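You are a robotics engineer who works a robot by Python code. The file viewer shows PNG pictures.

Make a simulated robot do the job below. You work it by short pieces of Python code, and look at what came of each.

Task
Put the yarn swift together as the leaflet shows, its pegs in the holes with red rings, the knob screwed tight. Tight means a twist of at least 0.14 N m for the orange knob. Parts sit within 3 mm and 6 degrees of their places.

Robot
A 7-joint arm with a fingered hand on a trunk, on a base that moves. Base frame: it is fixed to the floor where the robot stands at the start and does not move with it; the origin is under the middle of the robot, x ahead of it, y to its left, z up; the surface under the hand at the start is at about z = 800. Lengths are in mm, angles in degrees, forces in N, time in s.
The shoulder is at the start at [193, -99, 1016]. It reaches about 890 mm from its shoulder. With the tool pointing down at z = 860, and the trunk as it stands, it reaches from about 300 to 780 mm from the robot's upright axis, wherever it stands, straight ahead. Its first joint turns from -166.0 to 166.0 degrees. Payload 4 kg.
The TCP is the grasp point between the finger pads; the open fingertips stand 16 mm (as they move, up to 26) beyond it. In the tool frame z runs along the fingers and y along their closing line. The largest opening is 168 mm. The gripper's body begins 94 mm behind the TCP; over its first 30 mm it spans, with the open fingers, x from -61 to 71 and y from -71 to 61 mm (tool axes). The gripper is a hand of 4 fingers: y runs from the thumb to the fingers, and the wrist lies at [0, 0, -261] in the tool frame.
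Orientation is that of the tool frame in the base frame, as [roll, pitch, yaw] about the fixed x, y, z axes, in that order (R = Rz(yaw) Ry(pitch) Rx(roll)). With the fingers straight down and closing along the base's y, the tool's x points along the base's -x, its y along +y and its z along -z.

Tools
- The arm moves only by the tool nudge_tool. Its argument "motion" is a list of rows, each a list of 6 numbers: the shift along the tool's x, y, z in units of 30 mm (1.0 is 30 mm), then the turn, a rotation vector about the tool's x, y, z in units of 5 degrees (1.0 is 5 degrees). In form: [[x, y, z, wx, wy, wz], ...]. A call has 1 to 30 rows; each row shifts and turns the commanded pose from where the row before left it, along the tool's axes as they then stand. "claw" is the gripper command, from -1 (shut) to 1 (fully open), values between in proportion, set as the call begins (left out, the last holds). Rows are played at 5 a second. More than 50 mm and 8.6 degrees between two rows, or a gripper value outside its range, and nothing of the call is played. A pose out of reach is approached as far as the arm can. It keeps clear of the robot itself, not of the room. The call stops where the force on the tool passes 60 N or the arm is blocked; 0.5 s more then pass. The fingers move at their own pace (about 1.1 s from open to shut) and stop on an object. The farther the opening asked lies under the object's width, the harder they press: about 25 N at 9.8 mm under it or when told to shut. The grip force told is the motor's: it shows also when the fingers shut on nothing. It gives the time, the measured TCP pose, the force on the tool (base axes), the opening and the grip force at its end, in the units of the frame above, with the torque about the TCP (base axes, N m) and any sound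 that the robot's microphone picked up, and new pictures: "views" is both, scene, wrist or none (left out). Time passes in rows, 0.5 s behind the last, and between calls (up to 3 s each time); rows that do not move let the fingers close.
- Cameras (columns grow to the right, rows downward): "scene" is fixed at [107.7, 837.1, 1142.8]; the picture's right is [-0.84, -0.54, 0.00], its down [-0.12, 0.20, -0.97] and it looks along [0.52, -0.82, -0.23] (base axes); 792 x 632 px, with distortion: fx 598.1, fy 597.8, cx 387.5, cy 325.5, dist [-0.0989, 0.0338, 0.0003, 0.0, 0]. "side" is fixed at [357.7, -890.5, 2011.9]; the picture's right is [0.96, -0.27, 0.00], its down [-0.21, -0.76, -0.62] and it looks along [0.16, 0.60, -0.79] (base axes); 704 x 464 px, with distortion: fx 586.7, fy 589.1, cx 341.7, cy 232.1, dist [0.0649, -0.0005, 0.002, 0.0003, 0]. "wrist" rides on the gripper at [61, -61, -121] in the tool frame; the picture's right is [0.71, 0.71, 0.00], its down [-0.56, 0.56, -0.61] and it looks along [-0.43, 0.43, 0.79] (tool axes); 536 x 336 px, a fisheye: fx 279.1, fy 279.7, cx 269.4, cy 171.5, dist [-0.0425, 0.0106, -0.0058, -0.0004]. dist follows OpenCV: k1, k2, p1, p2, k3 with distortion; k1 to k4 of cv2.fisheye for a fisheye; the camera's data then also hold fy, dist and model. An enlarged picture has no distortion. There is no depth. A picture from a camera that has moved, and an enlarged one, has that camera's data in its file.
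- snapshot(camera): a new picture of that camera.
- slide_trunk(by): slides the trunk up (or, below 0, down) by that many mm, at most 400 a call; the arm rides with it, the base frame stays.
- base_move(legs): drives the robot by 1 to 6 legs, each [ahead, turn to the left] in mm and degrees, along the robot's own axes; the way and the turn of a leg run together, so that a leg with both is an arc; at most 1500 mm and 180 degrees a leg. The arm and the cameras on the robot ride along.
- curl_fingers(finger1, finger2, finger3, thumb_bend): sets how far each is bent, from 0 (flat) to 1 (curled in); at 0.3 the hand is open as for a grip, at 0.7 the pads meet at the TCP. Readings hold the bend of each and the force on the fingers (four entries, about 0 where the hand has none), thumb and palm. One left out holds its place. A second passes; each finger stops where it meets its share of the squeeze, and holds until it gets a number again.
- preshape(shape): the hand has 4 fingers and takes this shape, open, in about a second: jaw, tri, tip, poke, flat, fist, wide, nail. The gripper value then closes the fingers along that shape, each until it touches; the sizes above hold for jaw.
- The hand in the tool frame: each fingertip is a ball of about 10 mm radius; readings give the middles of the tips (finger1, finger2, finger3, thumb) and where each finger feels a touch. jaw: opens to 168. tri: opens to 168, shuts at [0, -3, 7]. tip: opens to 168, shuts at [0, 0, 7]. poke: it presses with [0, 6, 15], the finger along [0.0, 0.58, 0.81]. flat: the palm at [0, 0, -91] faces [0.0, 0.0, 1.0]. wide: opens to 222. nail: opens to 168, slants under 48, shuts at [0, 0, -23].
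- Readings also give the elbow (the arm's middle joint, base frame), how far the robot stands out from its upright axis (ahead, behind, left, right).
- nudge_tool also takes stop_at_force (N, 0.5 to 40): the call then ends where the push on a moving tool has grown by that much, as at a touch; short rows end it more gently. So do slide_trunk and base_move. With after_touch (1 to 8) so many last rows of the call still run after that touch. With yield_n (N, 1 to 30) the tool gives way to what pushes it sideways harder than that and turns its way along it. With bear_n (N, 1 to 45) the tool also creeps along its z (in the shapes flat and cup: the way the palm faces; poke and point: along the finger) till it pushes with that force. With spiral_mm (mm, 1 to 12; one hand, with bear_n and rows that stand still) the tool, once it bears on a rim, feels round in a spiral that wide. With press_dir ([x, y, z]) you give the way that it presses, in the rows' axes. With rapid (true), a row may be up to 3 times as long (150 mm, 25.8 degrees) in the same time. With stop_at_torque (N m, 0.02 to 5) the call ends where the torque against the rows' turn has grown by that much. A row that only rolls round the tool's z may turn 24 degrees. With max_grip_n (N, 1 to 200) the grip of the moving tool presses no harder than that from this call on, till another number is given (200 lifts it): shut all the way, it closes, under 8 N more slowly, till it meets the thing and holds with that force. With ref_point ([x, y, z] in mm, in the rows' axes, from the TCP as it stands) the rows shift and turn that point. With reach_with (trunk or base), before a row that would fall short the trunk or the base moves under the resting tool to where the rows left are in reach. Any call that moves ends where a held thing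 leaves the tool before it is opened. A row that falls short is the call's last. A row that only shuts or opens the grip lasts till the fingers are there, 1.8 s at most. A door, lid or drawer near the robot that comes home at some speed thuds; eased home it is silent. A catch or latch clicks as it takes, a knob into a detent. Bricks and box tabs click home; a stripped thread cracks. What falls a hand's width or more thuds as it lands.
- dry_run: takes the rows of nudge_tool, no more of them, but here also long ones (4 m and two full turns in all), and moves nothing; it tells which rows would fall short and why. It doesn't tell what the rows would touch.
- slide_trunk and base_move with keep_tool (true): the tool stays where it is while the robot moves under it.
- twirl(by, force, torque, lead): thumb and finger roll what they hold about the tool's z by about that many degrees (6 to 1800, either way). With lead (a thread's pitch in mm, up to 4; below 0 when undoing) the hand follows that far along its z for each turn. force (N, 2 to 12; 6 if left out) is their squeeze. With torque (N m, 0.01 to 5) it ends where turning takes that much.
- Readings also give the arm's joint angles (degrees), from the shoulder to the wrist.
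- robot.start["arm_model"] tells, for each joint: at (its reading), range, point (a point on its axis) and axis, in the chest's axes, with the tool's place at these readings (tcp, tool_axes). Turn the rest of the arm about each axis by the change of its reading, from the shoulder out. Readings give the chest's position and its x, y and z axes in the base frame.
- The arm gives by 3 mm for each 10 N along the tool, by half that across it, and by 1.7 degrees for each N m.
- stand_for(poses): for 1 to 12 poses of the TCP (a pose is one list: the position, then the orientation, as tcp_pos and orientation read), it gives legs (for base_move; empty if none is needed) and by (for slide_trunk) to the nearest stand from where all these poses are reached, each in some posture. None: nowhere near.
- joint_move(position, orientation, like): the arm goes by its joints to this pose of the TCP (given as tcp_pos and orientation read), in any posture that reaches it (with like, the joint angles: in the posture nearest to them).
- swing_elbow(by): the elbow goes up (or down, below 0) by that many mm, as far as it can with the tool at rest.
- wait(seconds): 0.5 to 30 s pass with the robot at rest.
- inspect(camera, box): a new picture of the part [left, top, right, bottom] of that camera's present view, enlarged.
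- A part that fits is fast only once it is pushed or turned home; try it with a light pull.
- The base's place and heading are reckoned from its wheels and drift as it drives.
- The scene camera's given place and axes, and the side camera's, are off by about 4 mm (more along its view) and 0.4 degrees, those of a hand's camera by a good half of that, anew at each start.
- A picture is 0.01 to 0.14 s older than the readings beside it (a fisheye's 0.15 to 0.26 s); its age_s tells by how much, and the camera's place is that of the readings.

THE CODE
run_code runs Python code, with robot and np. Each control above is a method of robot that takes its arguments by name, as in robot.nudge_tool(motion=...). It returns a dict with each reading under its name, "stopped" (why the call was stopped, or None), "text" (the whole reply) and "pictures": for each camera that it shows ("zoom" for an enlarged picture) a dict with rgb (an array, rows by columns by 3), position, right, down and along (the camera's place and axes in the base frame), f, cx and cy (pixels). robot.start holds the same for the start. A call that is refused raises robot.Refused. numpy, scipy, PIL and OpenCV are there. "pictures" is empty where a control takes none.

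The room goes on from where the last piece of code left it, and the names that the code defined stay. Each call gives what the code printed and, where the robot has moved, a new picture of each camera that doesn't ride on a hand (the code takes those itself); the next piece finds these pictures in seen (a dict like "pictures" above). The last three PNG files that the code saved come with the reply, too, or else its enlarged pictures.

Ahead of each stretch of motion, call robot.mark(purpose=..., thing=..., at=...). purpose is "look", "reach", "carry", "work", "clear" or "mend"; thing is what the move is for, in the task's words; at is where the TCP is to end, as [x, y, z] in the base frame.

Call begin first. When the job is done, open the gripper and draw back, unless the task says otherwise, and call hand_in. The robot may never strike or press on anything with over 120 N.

Request:
begin()

```text
The code runs in /workdir/runs/start0.
clock: 0.0
tcp_pos: [342.5, 129.1, 1139.5]
orientation: [-180.0, 0.0, 180.0]
ft_force: [0.2, -0.5, -0.2]
torque: [-0.04, -0.01, -0.01]
finger_gap: 168.2
grasp_force: 0.0
shape: jaw
bend: [0.3, 0.3, 0.3, 0.3]
finger forces: [0.0, 0.0, 0.1, 0.0, 0.1, 0.0]
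fingertips: [[93.5, -0.7, 7.5], [-0.3, 92.8, 7.1], [-92.5, -0.2, 7.7], [-0.4, -93.1, 6.9]]
joint angles: [36.5, -83.8, -8.6, 98.7, -36.1, 89.9, -6.5]
elbow: [189.7, -102.7, 1361.4]
trunk travel left (down, up): [-580.0, 10.0]
robot x, y, heading: [-0.6, 2.3, -0.1]
stands out: [447.0, 255.0, 267.0, 267.0]
chest position: [-1.2, 0.0, 1099.3]
chest axes: [[1.0, 0.0, 0.0], [0.0, 1.0, 0.0], [0.0, 0.0, 1.0]]
at 0 s; pictures: scene, side
```

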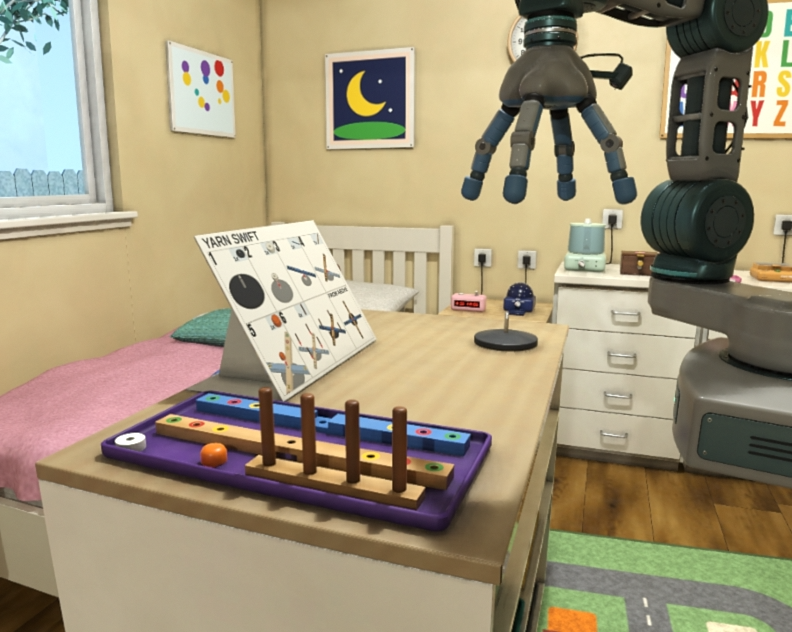

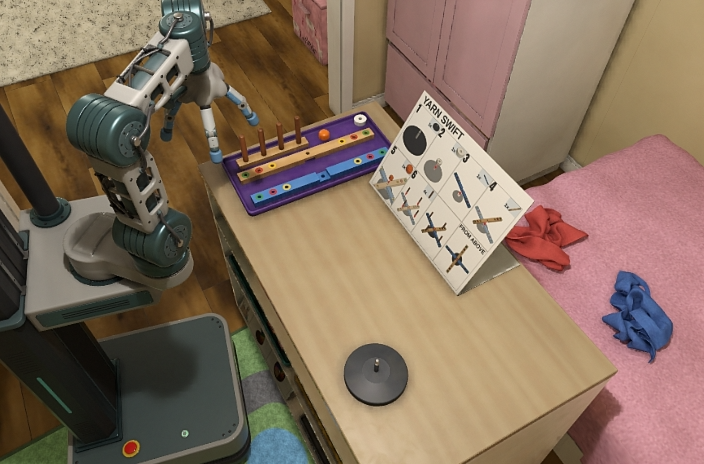

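```python
import numpy as np, cv2
from PIL import Image
print(robot.start.keys())
print(robot.start['arm_model'])
print({k:(v if k!='rgb' else v.shape) for k,v in robot.start['pictures']['side'].items()})
def save(p,name):
    Image.fromarray(p['rgb']).save(name)
r=robot.inspect(camera='side',box=[360,80,545,300]); save(r['pictures']['zoom'],'a.png'); print({k:(v if k!='rgb' else v.shape) for k,v in r['pictures']['zoom'].items()})
r=robot.inspect(camera='scene',box=[185,210,385,410]); save(r['pictures']['zoom'],'b.png')
r=robot.snapshot(camera='wrist'); print(r['pictures'].keys()); save(r['pictures']['wrist'],'c.png')
print({k:(v if k!='rgb' else v.shape) for k,v in r['pictures']['wrist'].items()})
```

```text
dict_keys(['stopped', 'text', 'clock', 'tcp_pos', 'orientation', 'ft_force', 'torque', 'finger_gap', 'grasp_force', 'shape', 'bend', 'finger forces', 'fingertips', 'joint angles', 'elbow', 'trunk travel left (down, up)', 'robot x, y, heading', 'stands out', 'chest position', 'chest axes', 'pictures', 'arm_model'])
{'at': [36.5, -83.82, -8.62, 98.72, -36.15, 89.91, -6.54], 'range': [[-164.0, 164.0], [-135.0, 135.0], [-84.0, 118.0], [2.0, 147.0], [-84.0, 84.0], [-115.0, 115.0], [-172.0, 172.0]], 'point': [[60.0, 0.0, -163.7], [193.4, -98.8, -83.7], [193.4, -98.8, -3.9], [190.9, -101.5, 260.8], [334.3, 54.0, 296.3], [342.9, 128.4, 296.2], [342.8, 128.4, 226.2]], 'axis': [[0.0, 0.0, -1.0], [0.0, 0.0, -1.0], [-0.7352, 0.6779, 0.0], [-0.7352, 0.6779, 0.0], [-0.0013, -0.0013, -1.0], [-0.9935, 0.1138, 0.0011], [-0.0011, 0.0002, -1.0]], 'slides': [False, False, False, False, False, False, False], 'tcp': [342.6, 128.5, 35.4], 'tool_axes': [[-1.0, 0.0, 0.0011], [0.0, 1.0, 0.0002], [-0.0011, 0.0002, -1.0]]}
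{'position': array([ 357.7, -890.5, 2011.9]), 'right': array([ 0.9642, -0.265 ,  0.    ]), 'down': array([-0.2083, -0.7578, -0.6184]), 'along': array([ 0.1639,  0.5963, -0.7859]), 'f': 586.7, 'cx': 341.7, 'cy': 232.1, 'fy': 589.1, 'dist': array([ 0.0649, -0.0005,  0.002 ,  0.0003,  0.    ]), 'model': 'radial', 'age_s': 0.085, 'rgb': (464, 704, 3)}
{'position': array([ 357.7, -890.5, 2011.9]), 'right': array([ 0.9642, -0.265 ,  0.    ]), 'down': array([-0.2083, -0.7578, -0.6184]), 'along': array([ 0.1639,  0.5963, -0.7859]), 'f': 1236.9, 'cx': 120.1, 'cy': 318.4, 'age_s': 0.085, 'rgb': (461, 704, 3)}
dict_keys(['wrist'])
{'position': array([ 282. ,   67.9, 1260.9]), 'right': array([-7.070e-01,  7.072e-01,  4.000e-04]), 'down': array([0.5581, 0.5577, 0.6145]), 'along': array([ 0.4343,  0.4346, -0.7889]), 'f': 279.1, 'cx': 269.4, 'cy': 171.5, 'fy': 279.7, 'dist': array([-0.0425,  0.0106, -0.0058, -0.0004]), 'model': 'fisheye', 'age_s': 0.194, 'rgb': (336, 536, 3)}
at 0 s; pictures: a.png, b.png, c.png
```

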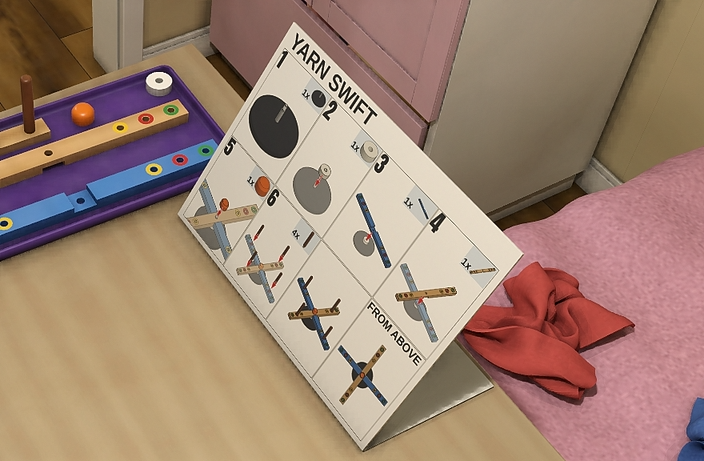

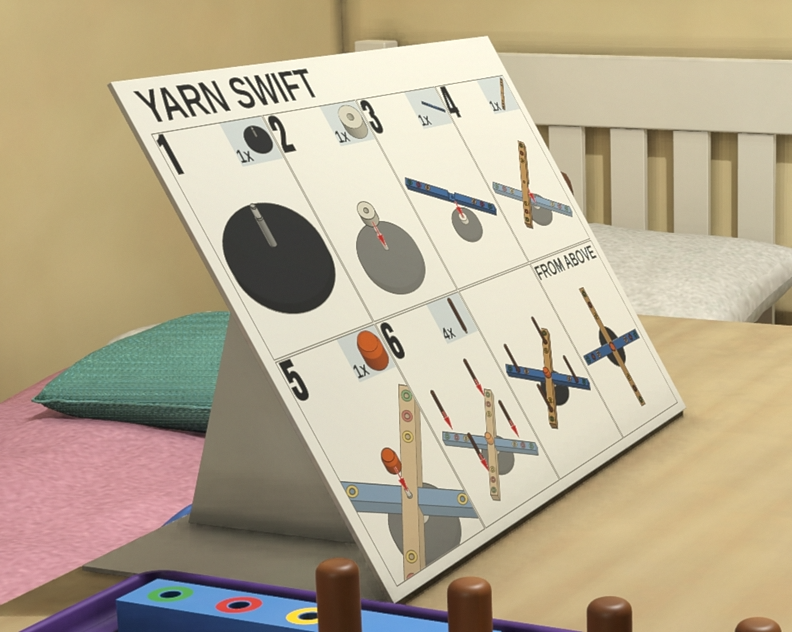

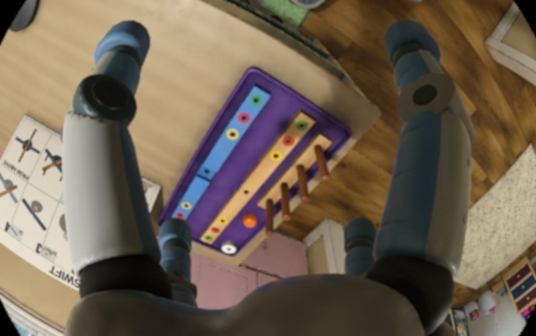

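```python
def zoom(cam,box,name):
    r=robot.inspect(camera=cam,box=box); p=r['pictures']['zoom']; save(p,name); return p
zoom('scene',[225,225,345,320],'a.png');
zoom('scene',[245,300,345,400],'b.png');
zoom('side',[385,130,495,260],'c.png');
```

```text
at 0 s; pictures: a.png, b.png, c.png
```

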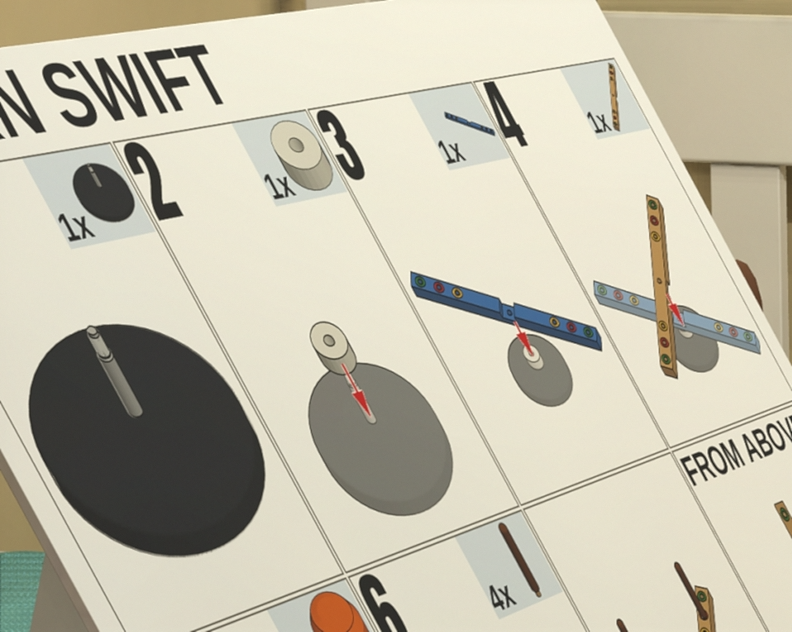

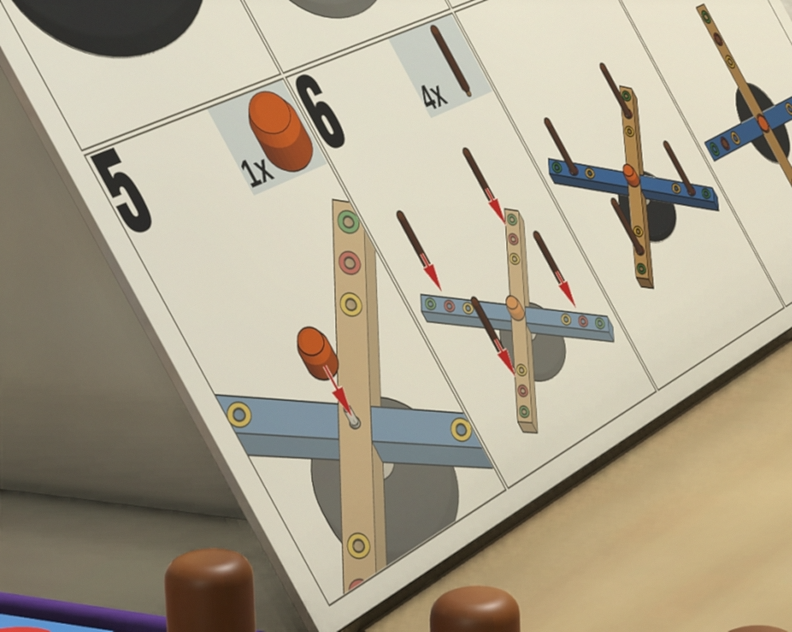

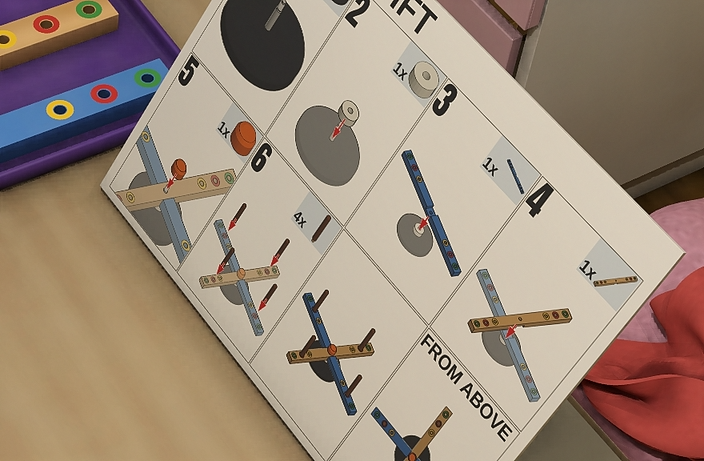

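```python
Z={}
Z['sc_tray']=zoom('scene',[90,370,500,540],'a.png');
Z['sd_tray']=zoom('side',[215,100,400,222],'b.png');
Z['sd_base']=zoom('side',[325,330,425,420],'c.png');
```

```text
at 0 s; pictures: a.png, b.png, c.png
```

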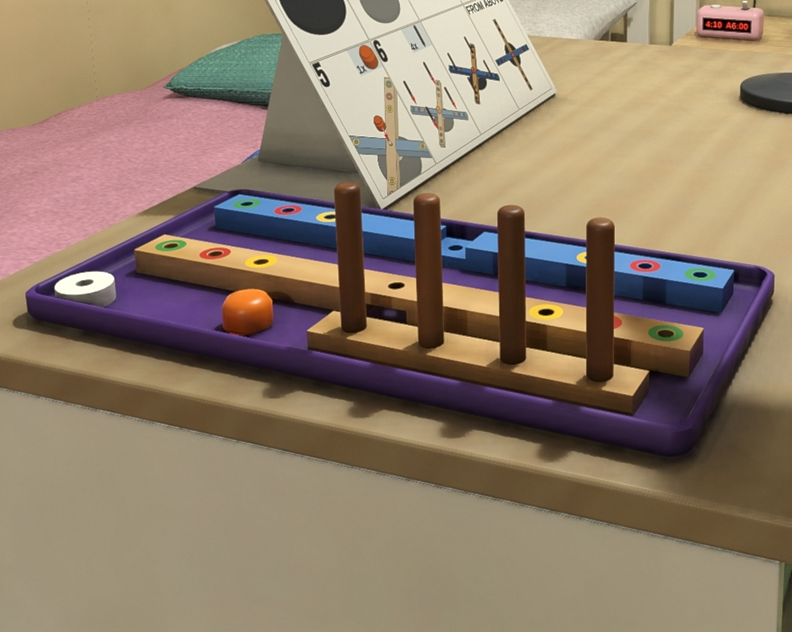

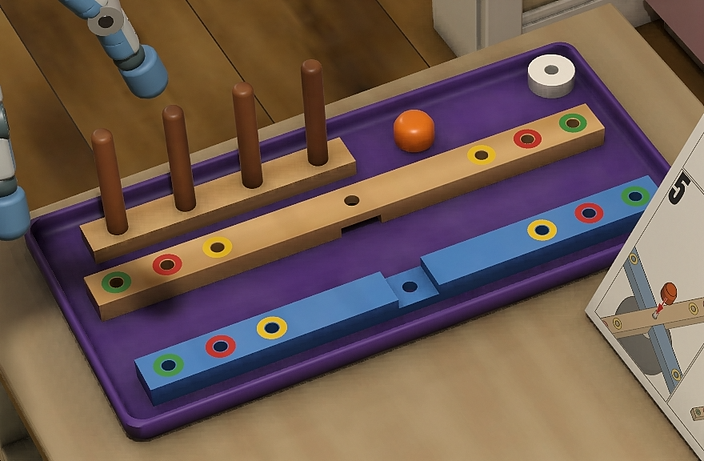

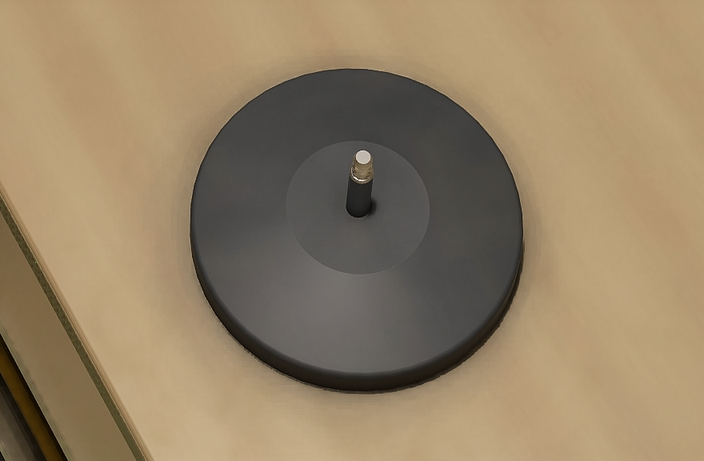

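```python
Z['sc_base']=zoom('scene',[460,295,555,370],'a.png');
Z['sc_sp']=zoom('scene',[105,400,240,490],'b.png');
Z['sd_sp']=zoom('side',[305,105,385,160],'c.png');
for k in Z: print(k,{a:(b if a!='rgb' else b.shape) for a,b in Z[k].items()})
```

```text
sc_tray {'position': array([ 107.7,  837.1, 1142.8]), 'right': array([-0.8431, -0.5378,  0.    ]), 'down': array([-0.1244,  0.1951, -0.9729]), 'along': array([ 0.5232, -0.8202, -0.2314]), 'f': 1121.7, 'cx': 577.5, 'cy': 65.9, 'age_s': 0.114, 'rgb': (632, 792, 3)}
sd_tray {'position': array([ 357.7, -890.5, 2011.9]), 'right': array([ 0.9642, -0.265 ,  0.    ]), 'down': array([-0.2083, -0.7578, -0.6184]), 'along': array([ 0.1639,  0.5963, -0.7859]), 'f': 2230.2, 'cx': 481.3, 'cy': 498.9, 'age_s': 0.085, 'rgb': (461, 704, 3)}
sd_base {'position': array([ 357.7, -890.5, 2011.9]), 'right': array([ 0.9642, -0.265 ,  0.    ]), 'down': array([-0.2083, -0.7578, -0.6184]), 'along': array([ 0.1639,  0.5963, -0.7859]), 'f': 3056.6, 'cx': 179.3, 'cy': -506.0, 'age_s': 0.085, 'rgb': (461, 704, 3)}
sc_base {'position': array([ 107.7,  837.1, 1142.8]), 'right': array([-0.8431, -0.5378,  0.    ]), 'down': array([-0.1244,  0.1951, -0.9729]), 'along': array([ 0.5232, -0.8202, -0.2314]), 'f': 4919.7, 'cx': -597.4, 'cy': 257.9, 'age_s': 0.114, 'rgb': (632, 792, 3)}
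sc_sp {'position': array([ 107.7,  837.1, 1142.8]), 'right': array([-0.8431, -0.5378,  0.    ]), 'down': array([-0.1244,  0.1951, -0.9729]), 'along': array([ 0.5232, -0.8202, -0.2314]), 'f': 3336.9, 'cx': 1620.9, 'cy': -365.5, 'age_s': 0.114, 'rgb': (632, 792, 3)}
sd_sp {'position': array([ 357.7, -890.5, 2011.9]), 'right': array([ 0.9642, -0.265 ,  0.    ]), 'down': array([-0.2083, -0.7578, -0.6184]), 'along': array([ 0.1639,  0.5963, -0.7859]), 'f': 4949.4, 'cx': 323.9, 'cy': 1066.2, 'age_s': 0.085, 'rgb': (461, 704, 3)}
at 0 s; pictures: a.png, b.png, c.png
```

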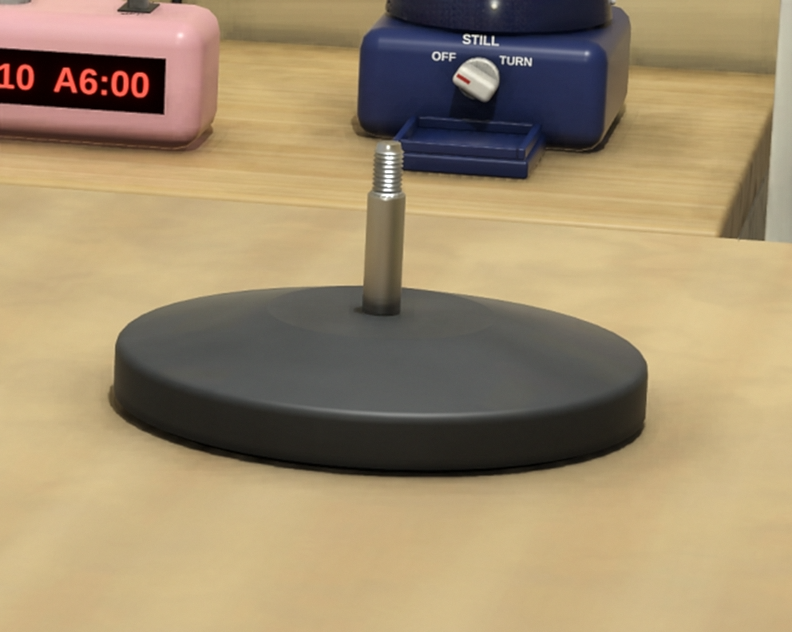

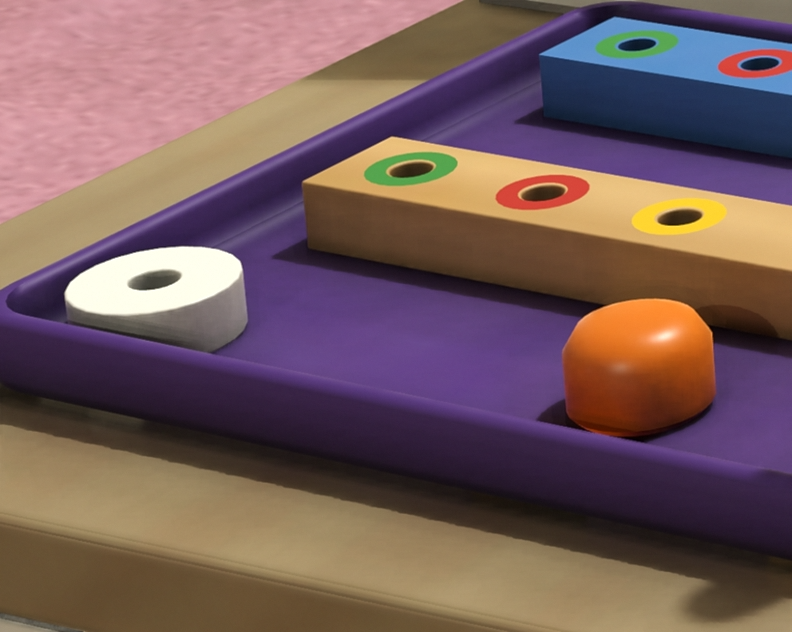

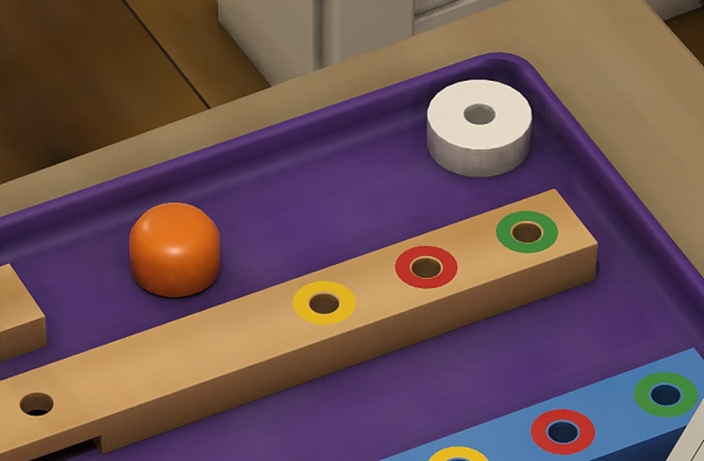

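```python
Z['sc_peg']=zoom('scene',[240,375,480,520],'a.png');
Z['sd_peg']=zoom('side',[225,122,335,210],'b.png');
Z['sc_mid']=zoom('scene',[190,380,340,480],'c.png');
for k in ['sc_peg','sd_peg','sc_mid']: print(k,{a:(b if a!='rgb' else b.shape) for a,b in Z[k].items() if a in('f','cx','cy','rgb')})
```

```text
sc_peg {'f': 1945.0, 'cx': 487.4, 'cy': -86.0, 'rgb': (632, 792, 3)}
sd_peg {'f': 3090.6, 'cx': 676.3, 'cy': 576.6, 'rgb': (461, 704, 3)}
sc_mid {'f': 3089.0, 'cx': 1037.3, 'cy': -230.8, 'rgb': (632, 792, 3)}
at 0 s; pictures: a.png, b.png, c.png
```

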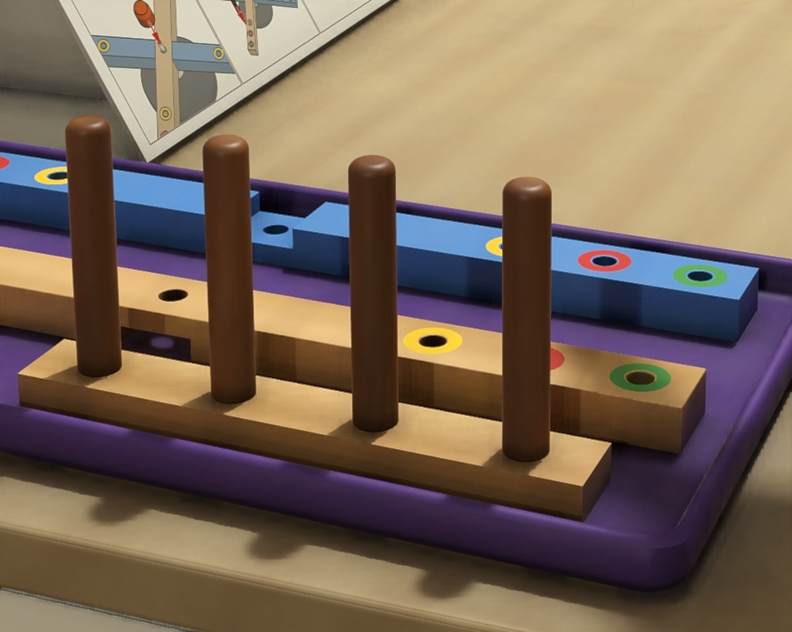

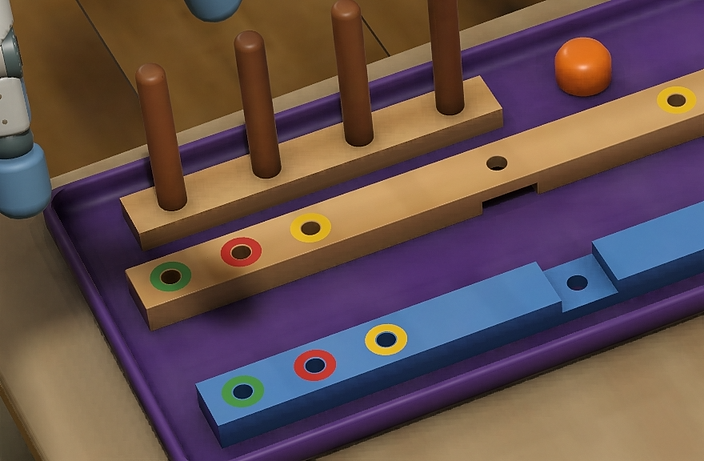

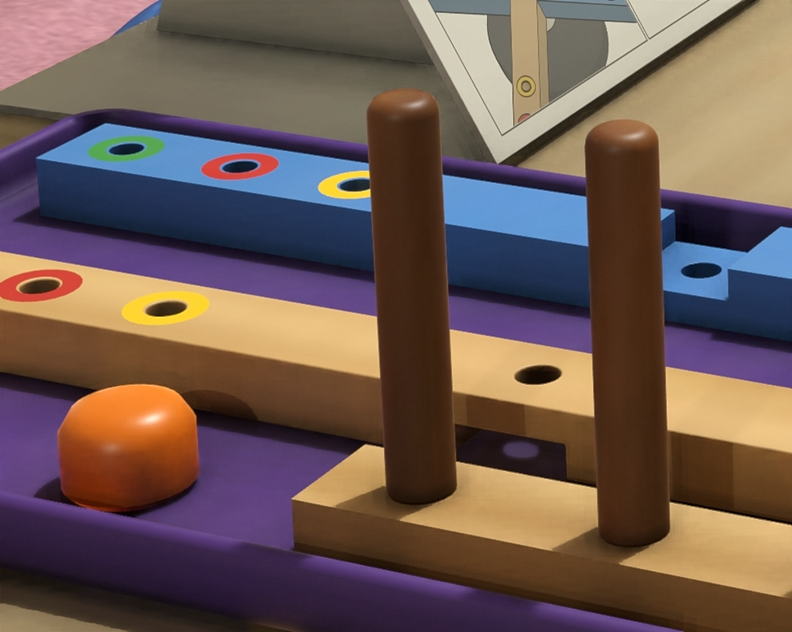

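```python
from scipy.spatial.transform import Rotation as Rot
from scipy.optimize import least_squares
def axes(p):
    M=np.array([p['right'],p['down'],p['along']],float)
    U,S,Vt=np.linalg.svd(M); return U@Vt
def ray(p,uv):
    uv=np.array(uv,float); M=axes(p)
    fy=p.get('fy',p['f'])
    K=np.array([[p['f'],0,p['cx']],[0,fy,p['cy']],[0,0,1]])
    if 'dist' in p and p.get('model')=='fisheye':
        xy=cv2.fisheye.undistortPoints(uv.reshape(1,1,2),K,np.array(p['dist']).reshape(4,1))[0,0]
    elif 'dist' in p:
        xy=cv2.undistortPoints(uv.reshape(1,1,2),K,np.array(p['dist']))[0,0]
    else: xy=np.array([(uv[0]-p['cx'])/p['f'],(uv[1]-p['cy'])/fy])
    d=M.T@np.array([xy[0],xy[1],1]); return np.array(p['position'],float),d/np.linalg.norm(d)
def proj(p,X):
    M=axes(p); c=(np.atleast_2d(np.array(X,float))-np.array(p['position']))@M.T
    fy=p.get('fy',p['f'])
    K=np.array([[p['f'],0,p['cx']],[0,fy,p['cy']],[0,0,1]])
    if 'dist' in p and p.get('model')=='fisheye':
        o=cv2.fisheye.projectPoints(c.reshape(-1,1,3),np.zeros(3),np.zeros(3),K,np.array(p['dist']).reshape(4,1))[0].reshape(-1,2)
    elif 'dist' in p:
        o=cv2.projectPoints(c.reshape(-1,1,3),np.zeros(3),np.zeros(3),K,np.array(p['dist']))[0].reshape(-1,2)
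    else: o=np.stack([p['f']*c[:,0]/c[:,2]+p['cx'],fy*c[:,1]/c[:,2]+p['cy']],1)
    return o[0] if np.ndim(X)==1 else o
def tri(*obs):
    A=np.zeros((3,3));b=np.zeros(3);R=[]
    for p,uv in obs:
        o,d=ray(p,uv);P=np.eye(3)-np.outer(d,d);A+=P;b+=P@o;R.append((o,P))
    X=np.linalg.solve(A,b); return X,[round(float(np.linalg.norm(P@(X-o))),1) for o,P in R]
def onz(p,uv,z):
    o,d=ray(p,uv); return o+d*(z-o[2])/d[2]
np.set_printoptions(precision=1,suppress=True,linewidth=150)
OBS={
'spacer':[('sc_sp',(154.5,280)),('sd_sp',(479,114))],
'w_g_far':[('sc_sp',(411,169)),('sd_sp',(527,232))],
'w_r_far':[('sc_sp',(543,192)),('sd_sp',(426,267))],
'w_y_far':[('sc_sp',(679.5,217)),('sd_sp',(324,303))],
'w_c':[('sc_mid',(538,374.5)),('sd_peg',(497,162.5))],
'w_y_near':[('sc_peg',(433,341)),('sd_peg',(310.5,228))],
'w_g_near':[('sc_peg',(640.5,377.5)),('sd_peg',(170.5,276))],
'b_g_far':[('sc_sp',(637,44.5)),('sd_sp',(665.5,394.5))],
'b_r_far':[('sc_mid',(240,166)),('sd_sp',(563,431.5))],
'b_c':[('sc_mid',(701,270)),('sd_peg',(577.5,283))],
'b_r_near':[('sc_peg',(604.5,260.5)),('sd_peg',(314.5,365))],
'b_g_near':[('sc_peg',(700,275.5)),('sd_peg',(242.5,391))],
'spindle_top':[('sc_base',(389,143)),('sd_base',(363.5,157))],
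'spindle_bot':[('sc_base',(381.5,311)),('sd_base',(358,207))],
'knob_top':[('sc_sp',(638,316)),('sd_sp',(174.5,228))],
'peg1top':[('sc_peg',(527,183)),('sd_tray',(102,134))],
'peg2top':[('sc_peg',(372,160)),('sd_tray',(173,110))],
'peg3top':[('sc_peg',(226,140)),('sd_tray',(243,87))],
'peg4top':[('sc_peg',(88,120)),('sd_tray',(311,64))],
'peg1bot':[('sc_peg',(526,452)),('sd_peg',(172.5,199))],
'peg2bot':[('sc_peg',(375.5,422)),('sd_peg',(266,167))],
'peg3bot':[('sc_peg',(233.5,394)),('sd_peg',(359,135))],
'peg4bot':[('sc_peg',(100,367)),('sd_peg',(450,104))],
'w_corner_top':[('sc_sp',(303,183)),('sd_sp',(555,189))],
'w_corner_top2':[('sc_sp',(392,137)),('sd_sp',(597,242))],
'w_corner_top3':[('sc_peg',(705.5,368)),('sd_peg',(147,307))],
'w_corner_top4':[('sc_peg',(684,403)),('sd_peg',(125,269))],
}
P0={}
for k,v in OBS.items():
    X,e=tri(*[(Z[c],uv) for c,uv in v]); P0[k]=X; print(k,X,e)
```

```text
spacer [775.1 418.5 821.4] [0.7, 0.7]
w_g_far [772.3 349.9 825.5] [0.8, 0.8]
w_r_far [733.1 342.2 825.5] [0.7, 0.7]
w_y_far [694.1 334.5 825.2] [0.6, 0.6]
w_c [586.7 313.3 824.9] [0.4, 0.4]
w_y_near [479.2 291.9 824.6] [0.0, 0.0]
w_g_near [400.9 276.6 824.6] [0.2, 0.2]
b_g_far [794.2 259.4 825.3] [1.0, 1.0]
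b_r_far [755.2 251.7 825.3] [0.9, 0.9]
b_c [608.8 222.7 815.4] [0.4, 0.4]
b_r_near [461.9 194.  824.6] [0.1, 0.1]
b_g_near [422.8 186.3 824.5] [0.0, 0.0]
spindle_top [ 574.6 -376.1  871.9] [2.3, 2.3]
spindle_bot [ 574.4 -376.3  826. ] [2.2, 2.2]
knob_top [653.2 382.4 828.4] [0.0, 0.0]
peg1top [412.2 336.  914.7] [0.1, 0.1]
peg2top [465.8 346.8 915.2] [0.1, 0.1]
peg3top [519.5 357.5 915.2] [0.4, 0.4]
peg4top [572.9 368.4 915.6] [0.5, 0.5]
peg1bot [411.6 337.1 820.7] [0.1, 0.1]
peg2bot [465.1 347.7 821. ] [0.0, 0.0]
peg3bot [519.  358.3 821.3] [0.3, 0.3]
peg4bot [572.8 368.7 821.6] [0.4, 0.4]
w_corner_top [788.4 369.  825. ] [0.9, 0.9]
w_corner_top2 [794.4 338.4 825.3] [0.9, 0.9]
w_corner_top3 [385.1 257.6 824.6] [0.0, 0.0]
w_corner_top4 [378.5 287.1 825.6] [0.2, 0.2]
at 0 s; pictures: none, as the robot has not moved
```

```python
Z['sc_hand']=zoom('scene',[440,20,660,220],'a.png');
Z['sd_robot']=zoom('side',[40,200,380,464],'b.png');
Z['sc_thr']=zoom('scene',[490,305,525,340],'c.png');
S=robot.start['pictures']
for n,uv in dict(c_nl=(200,166),c_fr=(617,373),edge=(352,462),c_fl=(384,97)).items(): print(n,onz(S['side'],uv,800))
for n,uv in dict(c_nl=(501,567),c_fl=(37,463),c_nr=(568,326)).items(): print(n,onz(S['scene'],uv,800))
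print('leaf',tri((S['scene'],(284,401)),(S['side'],(369,183))),tri((S['scene'],(376,341)),(S['side'],(459,294))),tri((S['scene'],(194,236)),(S['side'],(425,91))),tri((S['scene'],(313,221)),(S['side'],(535,201))))
```

```text
c_nl [282. 369. 800.]
c_fr [1085.9 -504.3  800. ]
edge [ 476.3 -536.2  800. ]
c_fl [885.9 521.1 800. ]
c_nl [275.3 379.3 800. ]
c_fl [852.  506.5 800. ]
c_nr [ 501.  -615.4  800. ]
leaf (array([728.4, 171.3, 806.5]), [0.5, 0.5]) (array([ 827.1, -234.3,  803.3]), [5.5, 5.5]) (array([ 875.9,  205.5, 1064.9]), [1.0, 1.0]) (array([ 970.4, -203. , 1065. ]), [3.4, 3.4])
at 0 s; pictures: a.png, b.png, c.png
```

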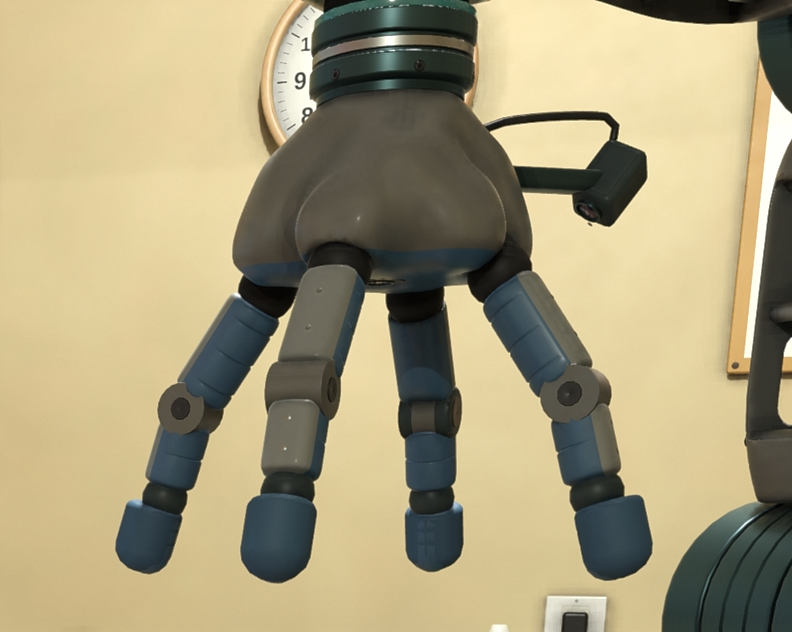

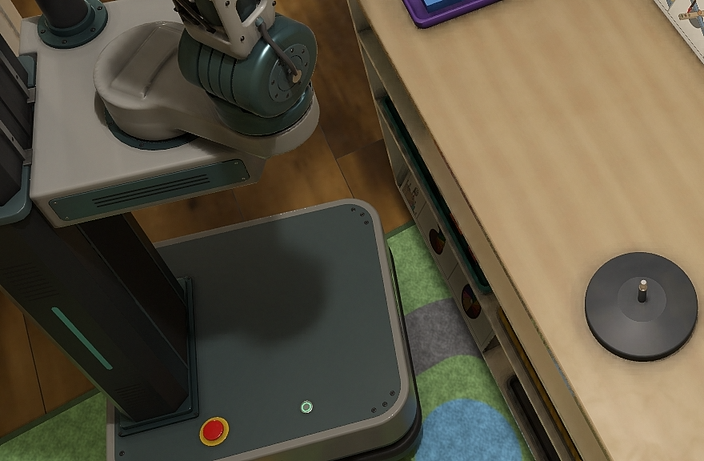

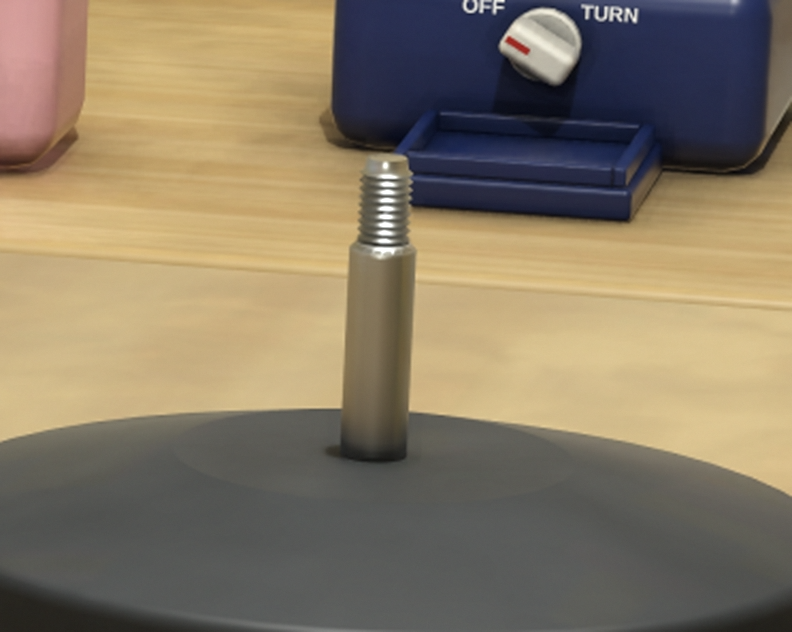

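```python
p=Z['sd_robot']
for z in (200,250,300,350):
    print(z,[onz(p,uv,z) for uv in [(250,213),(385,240),(411,380),(330,452),(108,430)]])
def down(yaw): return [180,0,yaw]
poses=[[775,418,822]+down(180),[609,223,822]+down(180),[574,-376,850]+down(180),[412,336,900]+down(180),[724,-376,940]+down(180),[574,-526,940]+down(180)]
for ps in (poses,poses[:1],poses[1:]):
    r=robot.stand_for(poses=ps); print(r if not isinstance(r,dict) else r.get('text'))
Z['sc_corner']=zoom('scene',[440,440,640,632],'a.png');
Z['sd_front']=zoom('side',[180,150,360,464],'b.png');
Z['wr0']=zoom('wrist',[150,40,370,280],'c.png');
```

```text
200 [array([ -2.1, 277.4, 200. ]), array([246.9, 146.9, 200. ]), array([ 249.1, -142.7,  200. ]), array([  94.7, -230.6,  200. ]), array([-270.9,  -91.4,  200. ])]
250 [array([  7.8, 245.2, 250. ]), array([250. , 118.3, 250. ]), array([ 252.1, -163.3,  250. ]), array([ 102. , -248.8,  250. ]), array([-253.6, -113.5,  250. ])]
300 [array([ 17.8, 213. , 300. ]), array([253.1,  89.7, 300. ]), array([ 255.1, -184. ,  300. ]), array([ 109.2, -267. ,  300. ]), array([-236.2, -135.5,  300. ])]
350 [array([ 27.7, 180.7, 350. ]), array([256.1,  61. , 350. ]), array([ 258.1, -204.6,  350. ]), array([ 116.5, -285.2,  350. ]), array([-218.9, -157.6,  350. ])]
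legs: None
by: None
legs: [[0.0, 77.5], [691.5, 0.0], [0.0, -77.5]]
by: 0.0
legs: [[0.0, -45.0], [106.1, 0.0], [0.0, 60.0]]
by: 0.0
at 0 s; pictures: scene, side, a.png, b.png, c.png
```

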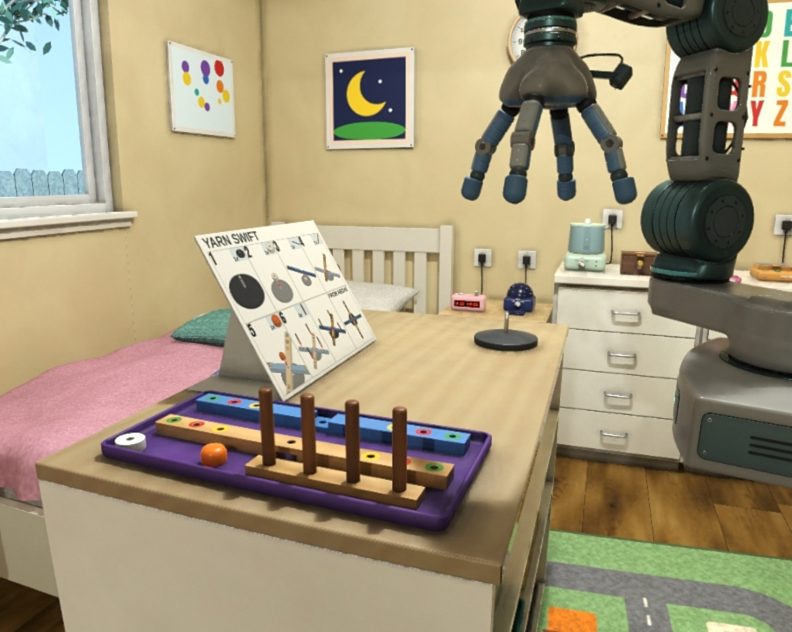

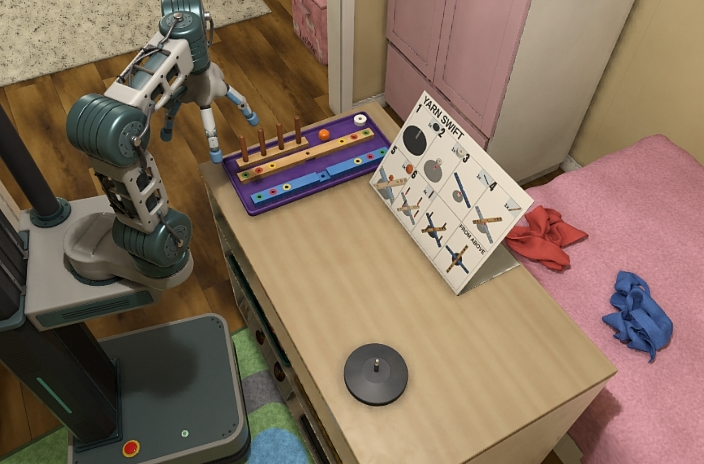

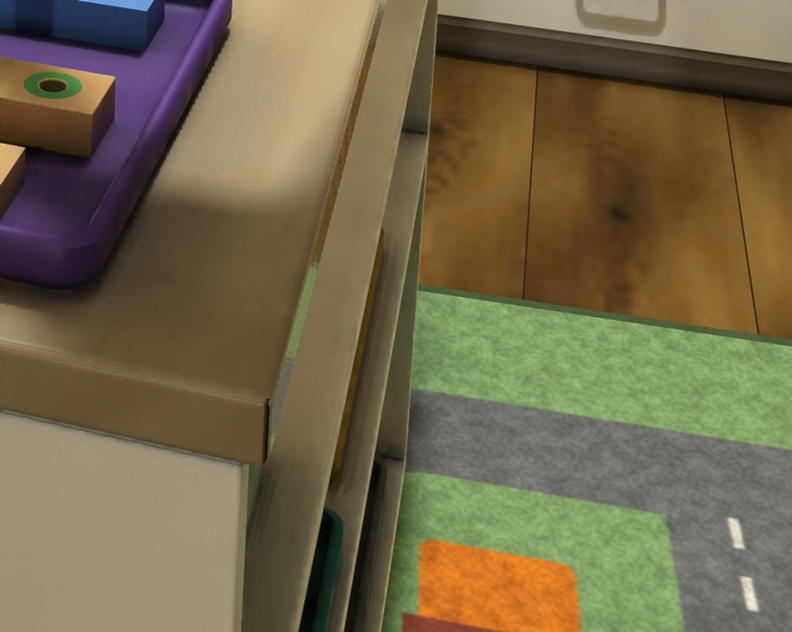

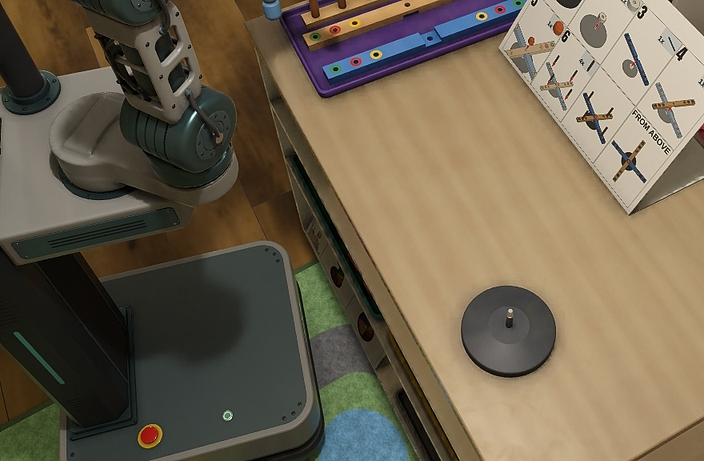

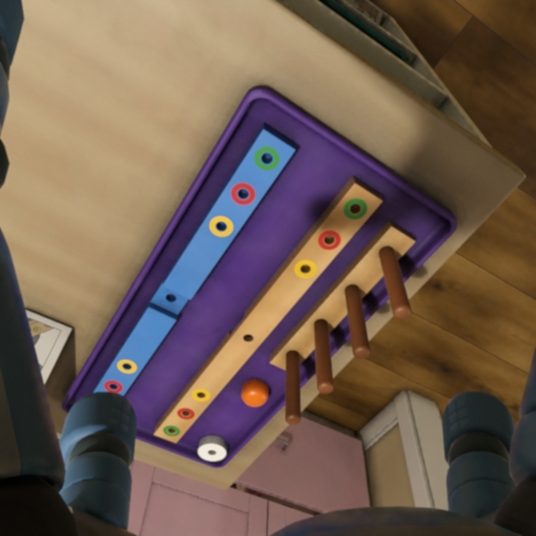

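```python
AM=robot.start['arm_model']
q0=np.array(AM['at']);PT=np.array(AM['point']);AX=np.array(AM['axis']);AX/=np.linalg.norm(AX,axis=1)[:,None]
RNG=np.array(AM['range'])
def fk(q,all=False):
    R=np.eye(3);t=np.zeros(3);pts=[]
    for i in range(7):
        pts.append(R@PT[i]+t)
        Ri=Rot.from_rotvec(AX[i]*np.radians(q[i]-q0[i])).as_matrix()
        t=t+R@(PT[i]-Ri@PT[i]);R=R@Ri
    X=R@(np.array(AM['tcp'])+[0,0,4.8])+t;Rt=R@np.array(AM['tool_axes']).T
    return (X,Rt,np.array(pts)) if all else (X,Rt)
def ik(X,R,base=(0,0,0),cz=1099.3,qs=None,w=0.02):
    Rb=Rot.from_euler('z',base[2],degrees=True).as_matrix()
    Xc=Rb.T@(np.array(X,float)-[base[0],base[1],cz]);Rc=Rb.T@R
    qs=q0 if qs is None else np.array(qs,float)
    def f(q):
        x,r=fk(q);return np.r_[x-Xc,300*Rot.from_matrix(r@Rc.T).as_rotvec(),w*(q-qs)]
    s=least_squares(f,np.clip(qs,RNG[:,0]+.1,RNG[:,1]-.1),bounds=(RNG[:,0],RNG[:,1]))
    return s.x,np.linalg.norm(s.fun[:6])
def Rdown(yaw,tilt=0,az=0):
    # yaw: azimuth of the tool's x axis; tilt: tool z leans outward toward azimuth az
    R=Rot.from_euler('xyz',[180,0,yaw],degrees=True).as_matrix()
    a=np.radians(az); return Rot.from_rotvec(np.radians(tilt)*np.array([np.sin(a),-np.cos(a),0])).as_matrix()@R
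print(Rdown(180,10,0)[:,2]*10)
B=(85,19,12.5)
for cz in (1099,1060,1020):
  for tilt in (0,4,6,8,10,14):
    q,e=ik([775,418,822],Rdown(200,tilt,30),B,cz); print(cz,tilt,q,round(e,1))
Z['sc_sp2']=zoom('scene',[95,405,175,470],'a.png');
Z['sd_sp2']=zoom('side',[340,105,385,140],'b.png');
```

```text
[ 1.7  0.  -9.8]
1099 0 [-18.9  -0.1  83.9  15.1  -0.   79.1 -78.5] 16.0
1099 4 [-18.4  -0.8  83.7  15.6   0.5  76.4 -78.8] 2.4
1099 6 [ -9.2 -12.9  78.2  26.3   1.4  69.5 -76.7] 0.1
1099 8 [ -3.6 -20.4  74.9  32.9   2.1  64.2 -75.5] 0.1
1099 10 [  0.4 -25.7  72.5  37.8   2.7  59.8 -74.7] 0.1
1099 14 [  6.6 -33.9  69.   45.3   3.8  51.8 -73.5] 0.0
1060 0 [-18.9  -0.1  79.9  15.1  -0.1  83.  -78.5] 16.1
1060 4 [-18.5  -0.7  79.7  15.6   0.6  80.4 -78.9] 2.5
1060 6 [ -9.4 -12.7  74.1  26.4   1.7  73.5 -77. ] 0.1
1060 8 [ -3.8 -20.1  70.6  33.2   2.4  68.2 -75.9] 0.1
1060 10 [  0.2 -25.5  68.2  38.2   3.   63.7 -75.1] 0.1
1060 14 [  6.4 -33.7  64.5  45.8   4.2  55.7 -73.9] 0.0
1020 0 [-18.9  -0.1  75.9  15.1  -0.1  86.8 -78.4] 18.3
1020 4 [-18.8  -0.4  75.7  15.3   0.8  84.4 -79.2] 4.8
1020 6 [-12.4  -8.8  71.5  23.3   2.   79.1 -78.3] 0.2
1020 8 [ -5.7 -17.8  67.3  31.6   2.8  73.1 -76.8] 0.1
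1020 10 [ -1.3 -23.6  64.5  37.1   3.5  68.5 -76. ] 0.1
1020 14 [  5.2 -32.3  60.5  45.2   4.7  60.3 -74.7] 0.0
at 0 s; pictures: a.png, b.png
```

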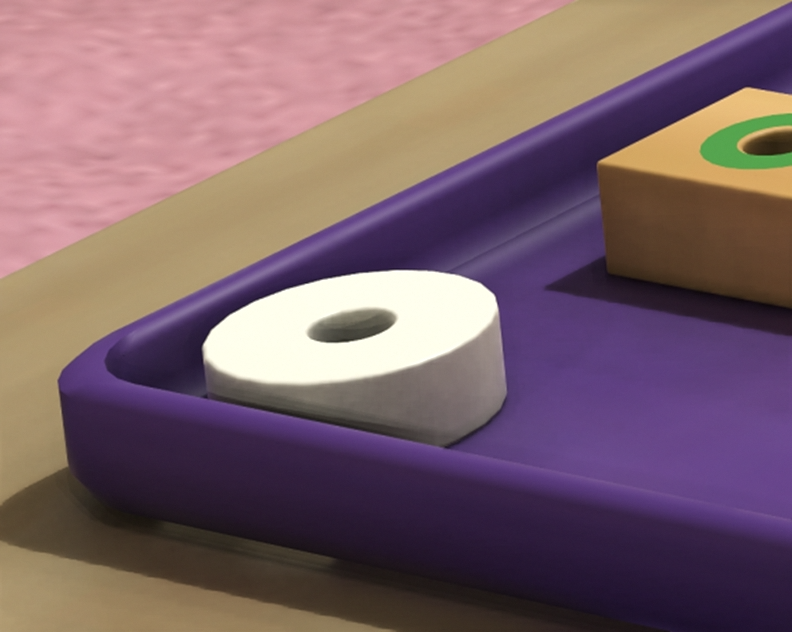

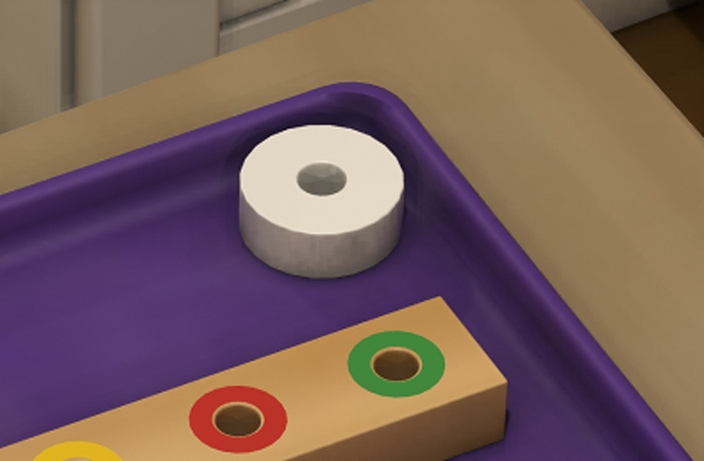

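```python
a=np.radians(11.2);U=np.array([np.cos(a),np.sin(a),0]);V=np.array([-np.sin(a),np.cos(a),0]);EZ=np.array([0,0,1.])
sp=P0['spacer']
def uv(X,o=sp): return np.array([(X-o)@U,(X-o)@V,X[2]])
c,s=Z['sc_sp2'],Z['sd_sp2']
print(tri((c,(352,325)),(s,(322,179))))
print('dia',np.linalg.norm(onz(s,(240,180),821.4)-onz(s,(404,180),821.4)),'hole',np.linalg.norm(onz(s,(297,179),821.4)-onz(s,(347,179),821.4)))
# heights
def zdrop(p,top,uvb):
    f=lambda z: proj(p,[top[0],top[1],z[0]])[1]-uvb[1]
    return least_squares(f,[top[2]-10]).x[0]
t=onz(s,(322,234),821.4);print('spacer bottom',zdrop(s,t,(322,277)))
t=onz(s,(506,382),825.3);print('bar bottom',zdrop(s,t,(505,439)))
t=onz(c,(598,164),825.3);print('bar bottom',zdrop(c,t,(608,273)))
for z in (814,816,818,820,822):
    print(z,'side outer +v',uv(onz(s,(100,161),z)),'inner',uv(onz(s,(100,185),z)),' scene inner',uv(onz(c,(445,447),z)),uv(onz(c,(205,398),z)),'outer',uv(onz(c,(445,470),z)),'| +u side',uv(onz(s,(550,280),z)),uv(onz(s,(530,280),z)),' scene',uv(onz(c,(500,140),z)))
for k in P0: print(k,uv(P0[k]))
p=Z['sd_sp'];print('knob dia',np.linalg.norm(onz(p,(129,250),818)-onz(p,(221,250),818)))
p=Z['sc_sp'];print('knob dia',np.linalg.norm(onz(p,(563,370),818)-onz(p,(715,370),818)))
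p=Z['sc_peg'];print('peg dia',np.linalg.norm(onz(p,(503,320),865)-onz(p,(551,320),865)))
p=Z['sd_sp'];print('holes',[np.linalg.norm(onz(p,a_,825.3)-onz(p,b_,825.3)) for a_,b_ in [((20,404),(53,404)),((309,303),(339,303)),((293,303),(355,303))]])
print('tray -v rim',uv(onz(Z['sd_tray'],(400,346),818)),uv(onz(Z['sd_tray'],(400,336),818)))
p=Z['sd_peg'];print('notch',[uv(onz(p,x,825),P0['b_c']) for x in [(537,262),(561,301),(592,241),(617,279)]])
print('holder',[uv(onz(p,x,821),P0['w_c']) for x in [(120,198),(141,234),(481,75),(502,110)]])
```

```text
(array([775.4, 418.3, 821.5]), [0.7, 0.7])
dia 37.676123105004045 hole 11.487993767652698
spacer bottom 808.4795837521091
bar bottom 808.153589740627
bar bottom 808.171016390325
814 side outer +v [-37.9  36.6 814. ] inner [-41.6  29.2 814. ]  scene inner [-29.3  13.7 814. ] [ 12.7  13.7 814. ] outer [-34.5  19.1 814. ] | +u side [ 35.7 -45.9 814. ] [ 31.6 -43.8 814. ]  scene [ 42.5 -72.7 814. ]
816 side outer +v [-39.   34.5 816. ] inner [-42.7  27.1 816. ]  scene inner [-32.6  16.9 816. ] [  9.2  16.9 816. ] outer [-37.7  22.3 816. ] | +u side [ 34.5 -47.8 816. ] [ 30.4 -45.8 816. ]  scene [ 38.7 -69.  816. ]
818 side outer +v [-40.   32.5 818. ] inner [-43.7  25.  818. ]  scene inner [-35.9  20.1 818. ] [  5.6  20.1 818. ] outer [-41.   25.4 818. ] | +u side [ 33.4 -49.7 818. ] [ 29.3 -47.7 818. ]  scene [ 35.  -65.3 818. ]
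820 side outer +v [-41.   30.4 820. ] inner [-44.8  23.  820. ]  scene inner [-39.2  23.3 820. ] [  2.   23.3 820. ] outer [-44.3  28.6 820. ] | +u side [ 32.2 -51.7 820. ] [ 28.1 -49.6 820. ]  scene [ 31.2 -61.5 820. ]
822 side outer +v [-42.1  28.3 822. ] inner [-45.8  20.9 822. ]  scene inner [-42.5  26.5 822. ] [ -1.5  26.5 822. ] outer [-47.6  31.8 822. ] | +u side [ 31.  -53.6 822. ] [ 27.  -51.6 822. ]  scene [ 27.5 -57.8 822. ]
spacer [  0.    0.  821.4]
w_g_far [-16.2 -66.8 825.5]
w_r_far [-56.  -66.7 825.5]
w_y_far [-95.8 -66.7 825.2]
w_c [-205.2  -66.6  824.9]
w_y_near [-314.9  -66.7  824.6]
w_g_near [-394.6  -66.5  824.6]
b_g_far [ -12.2 -159.8  825.3]
b_r_far [ -51.9 -159.8  825.3]
b_c [-201.2 -159.8  815.4]
b_r_near [-350.9 -159.4  824.6]
b_g_near [-390.8 -159.3  824.5]
spindle_top [-351.1 -740.5  871.9]
spindle_bot [-351.3 -740.6  826. ]
knob_top [-126.7  -11.7  828.4]
peg1top [-372.   -10.5  914.7]
peg2top [-317.4  -10.3  915.2]
peg3top [-262.6  -10.2  915.2]
peg4top [-208.1   -9.9  915.6]
peg1bot [-372.5   -9.2  820.7]
peg2bot [-317.9   -9.2  821. ]
peg3bot [-262.9   -9.3  821.3]
peg4bot [-208.2   -9.6  821.6]
w_corner_top [  3.3 -51.2 825. ]
w_corner_top2 [  3.3 -82.3 825.3]
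w_corner_top3 [-413.9  -82.1  824.6]
w_corner_top4 [-414.6  -51.9  825.6]
knob dia 32.44979937307469
knob dia 33.18707412109458
peg dia 15.779739019628293
holes [np.float64(11.25187183270697), np.float64(10.415901397535277), np.float64(21.52619622157283)]
tray -v rim [-233.3 -211.3  818. ] [-229.1 -202.5  818. ]
notch [array([-15.9,  15.4, 825. ]), array([-16.6, -15.9, 825. ]), array([ 16.9,  16.4, 825. ]), array([ 16.7, -14.8, 825. ])]
holder [array([-192.4,   70.6,  821. ]), array([-191.8,   39.8,  821. ]), array([ 22.9,  71.7, 821. ]), array([ 21.6,  40.6, 821. ])]
at 0 s; pictures: none, as the robot has not moved
```

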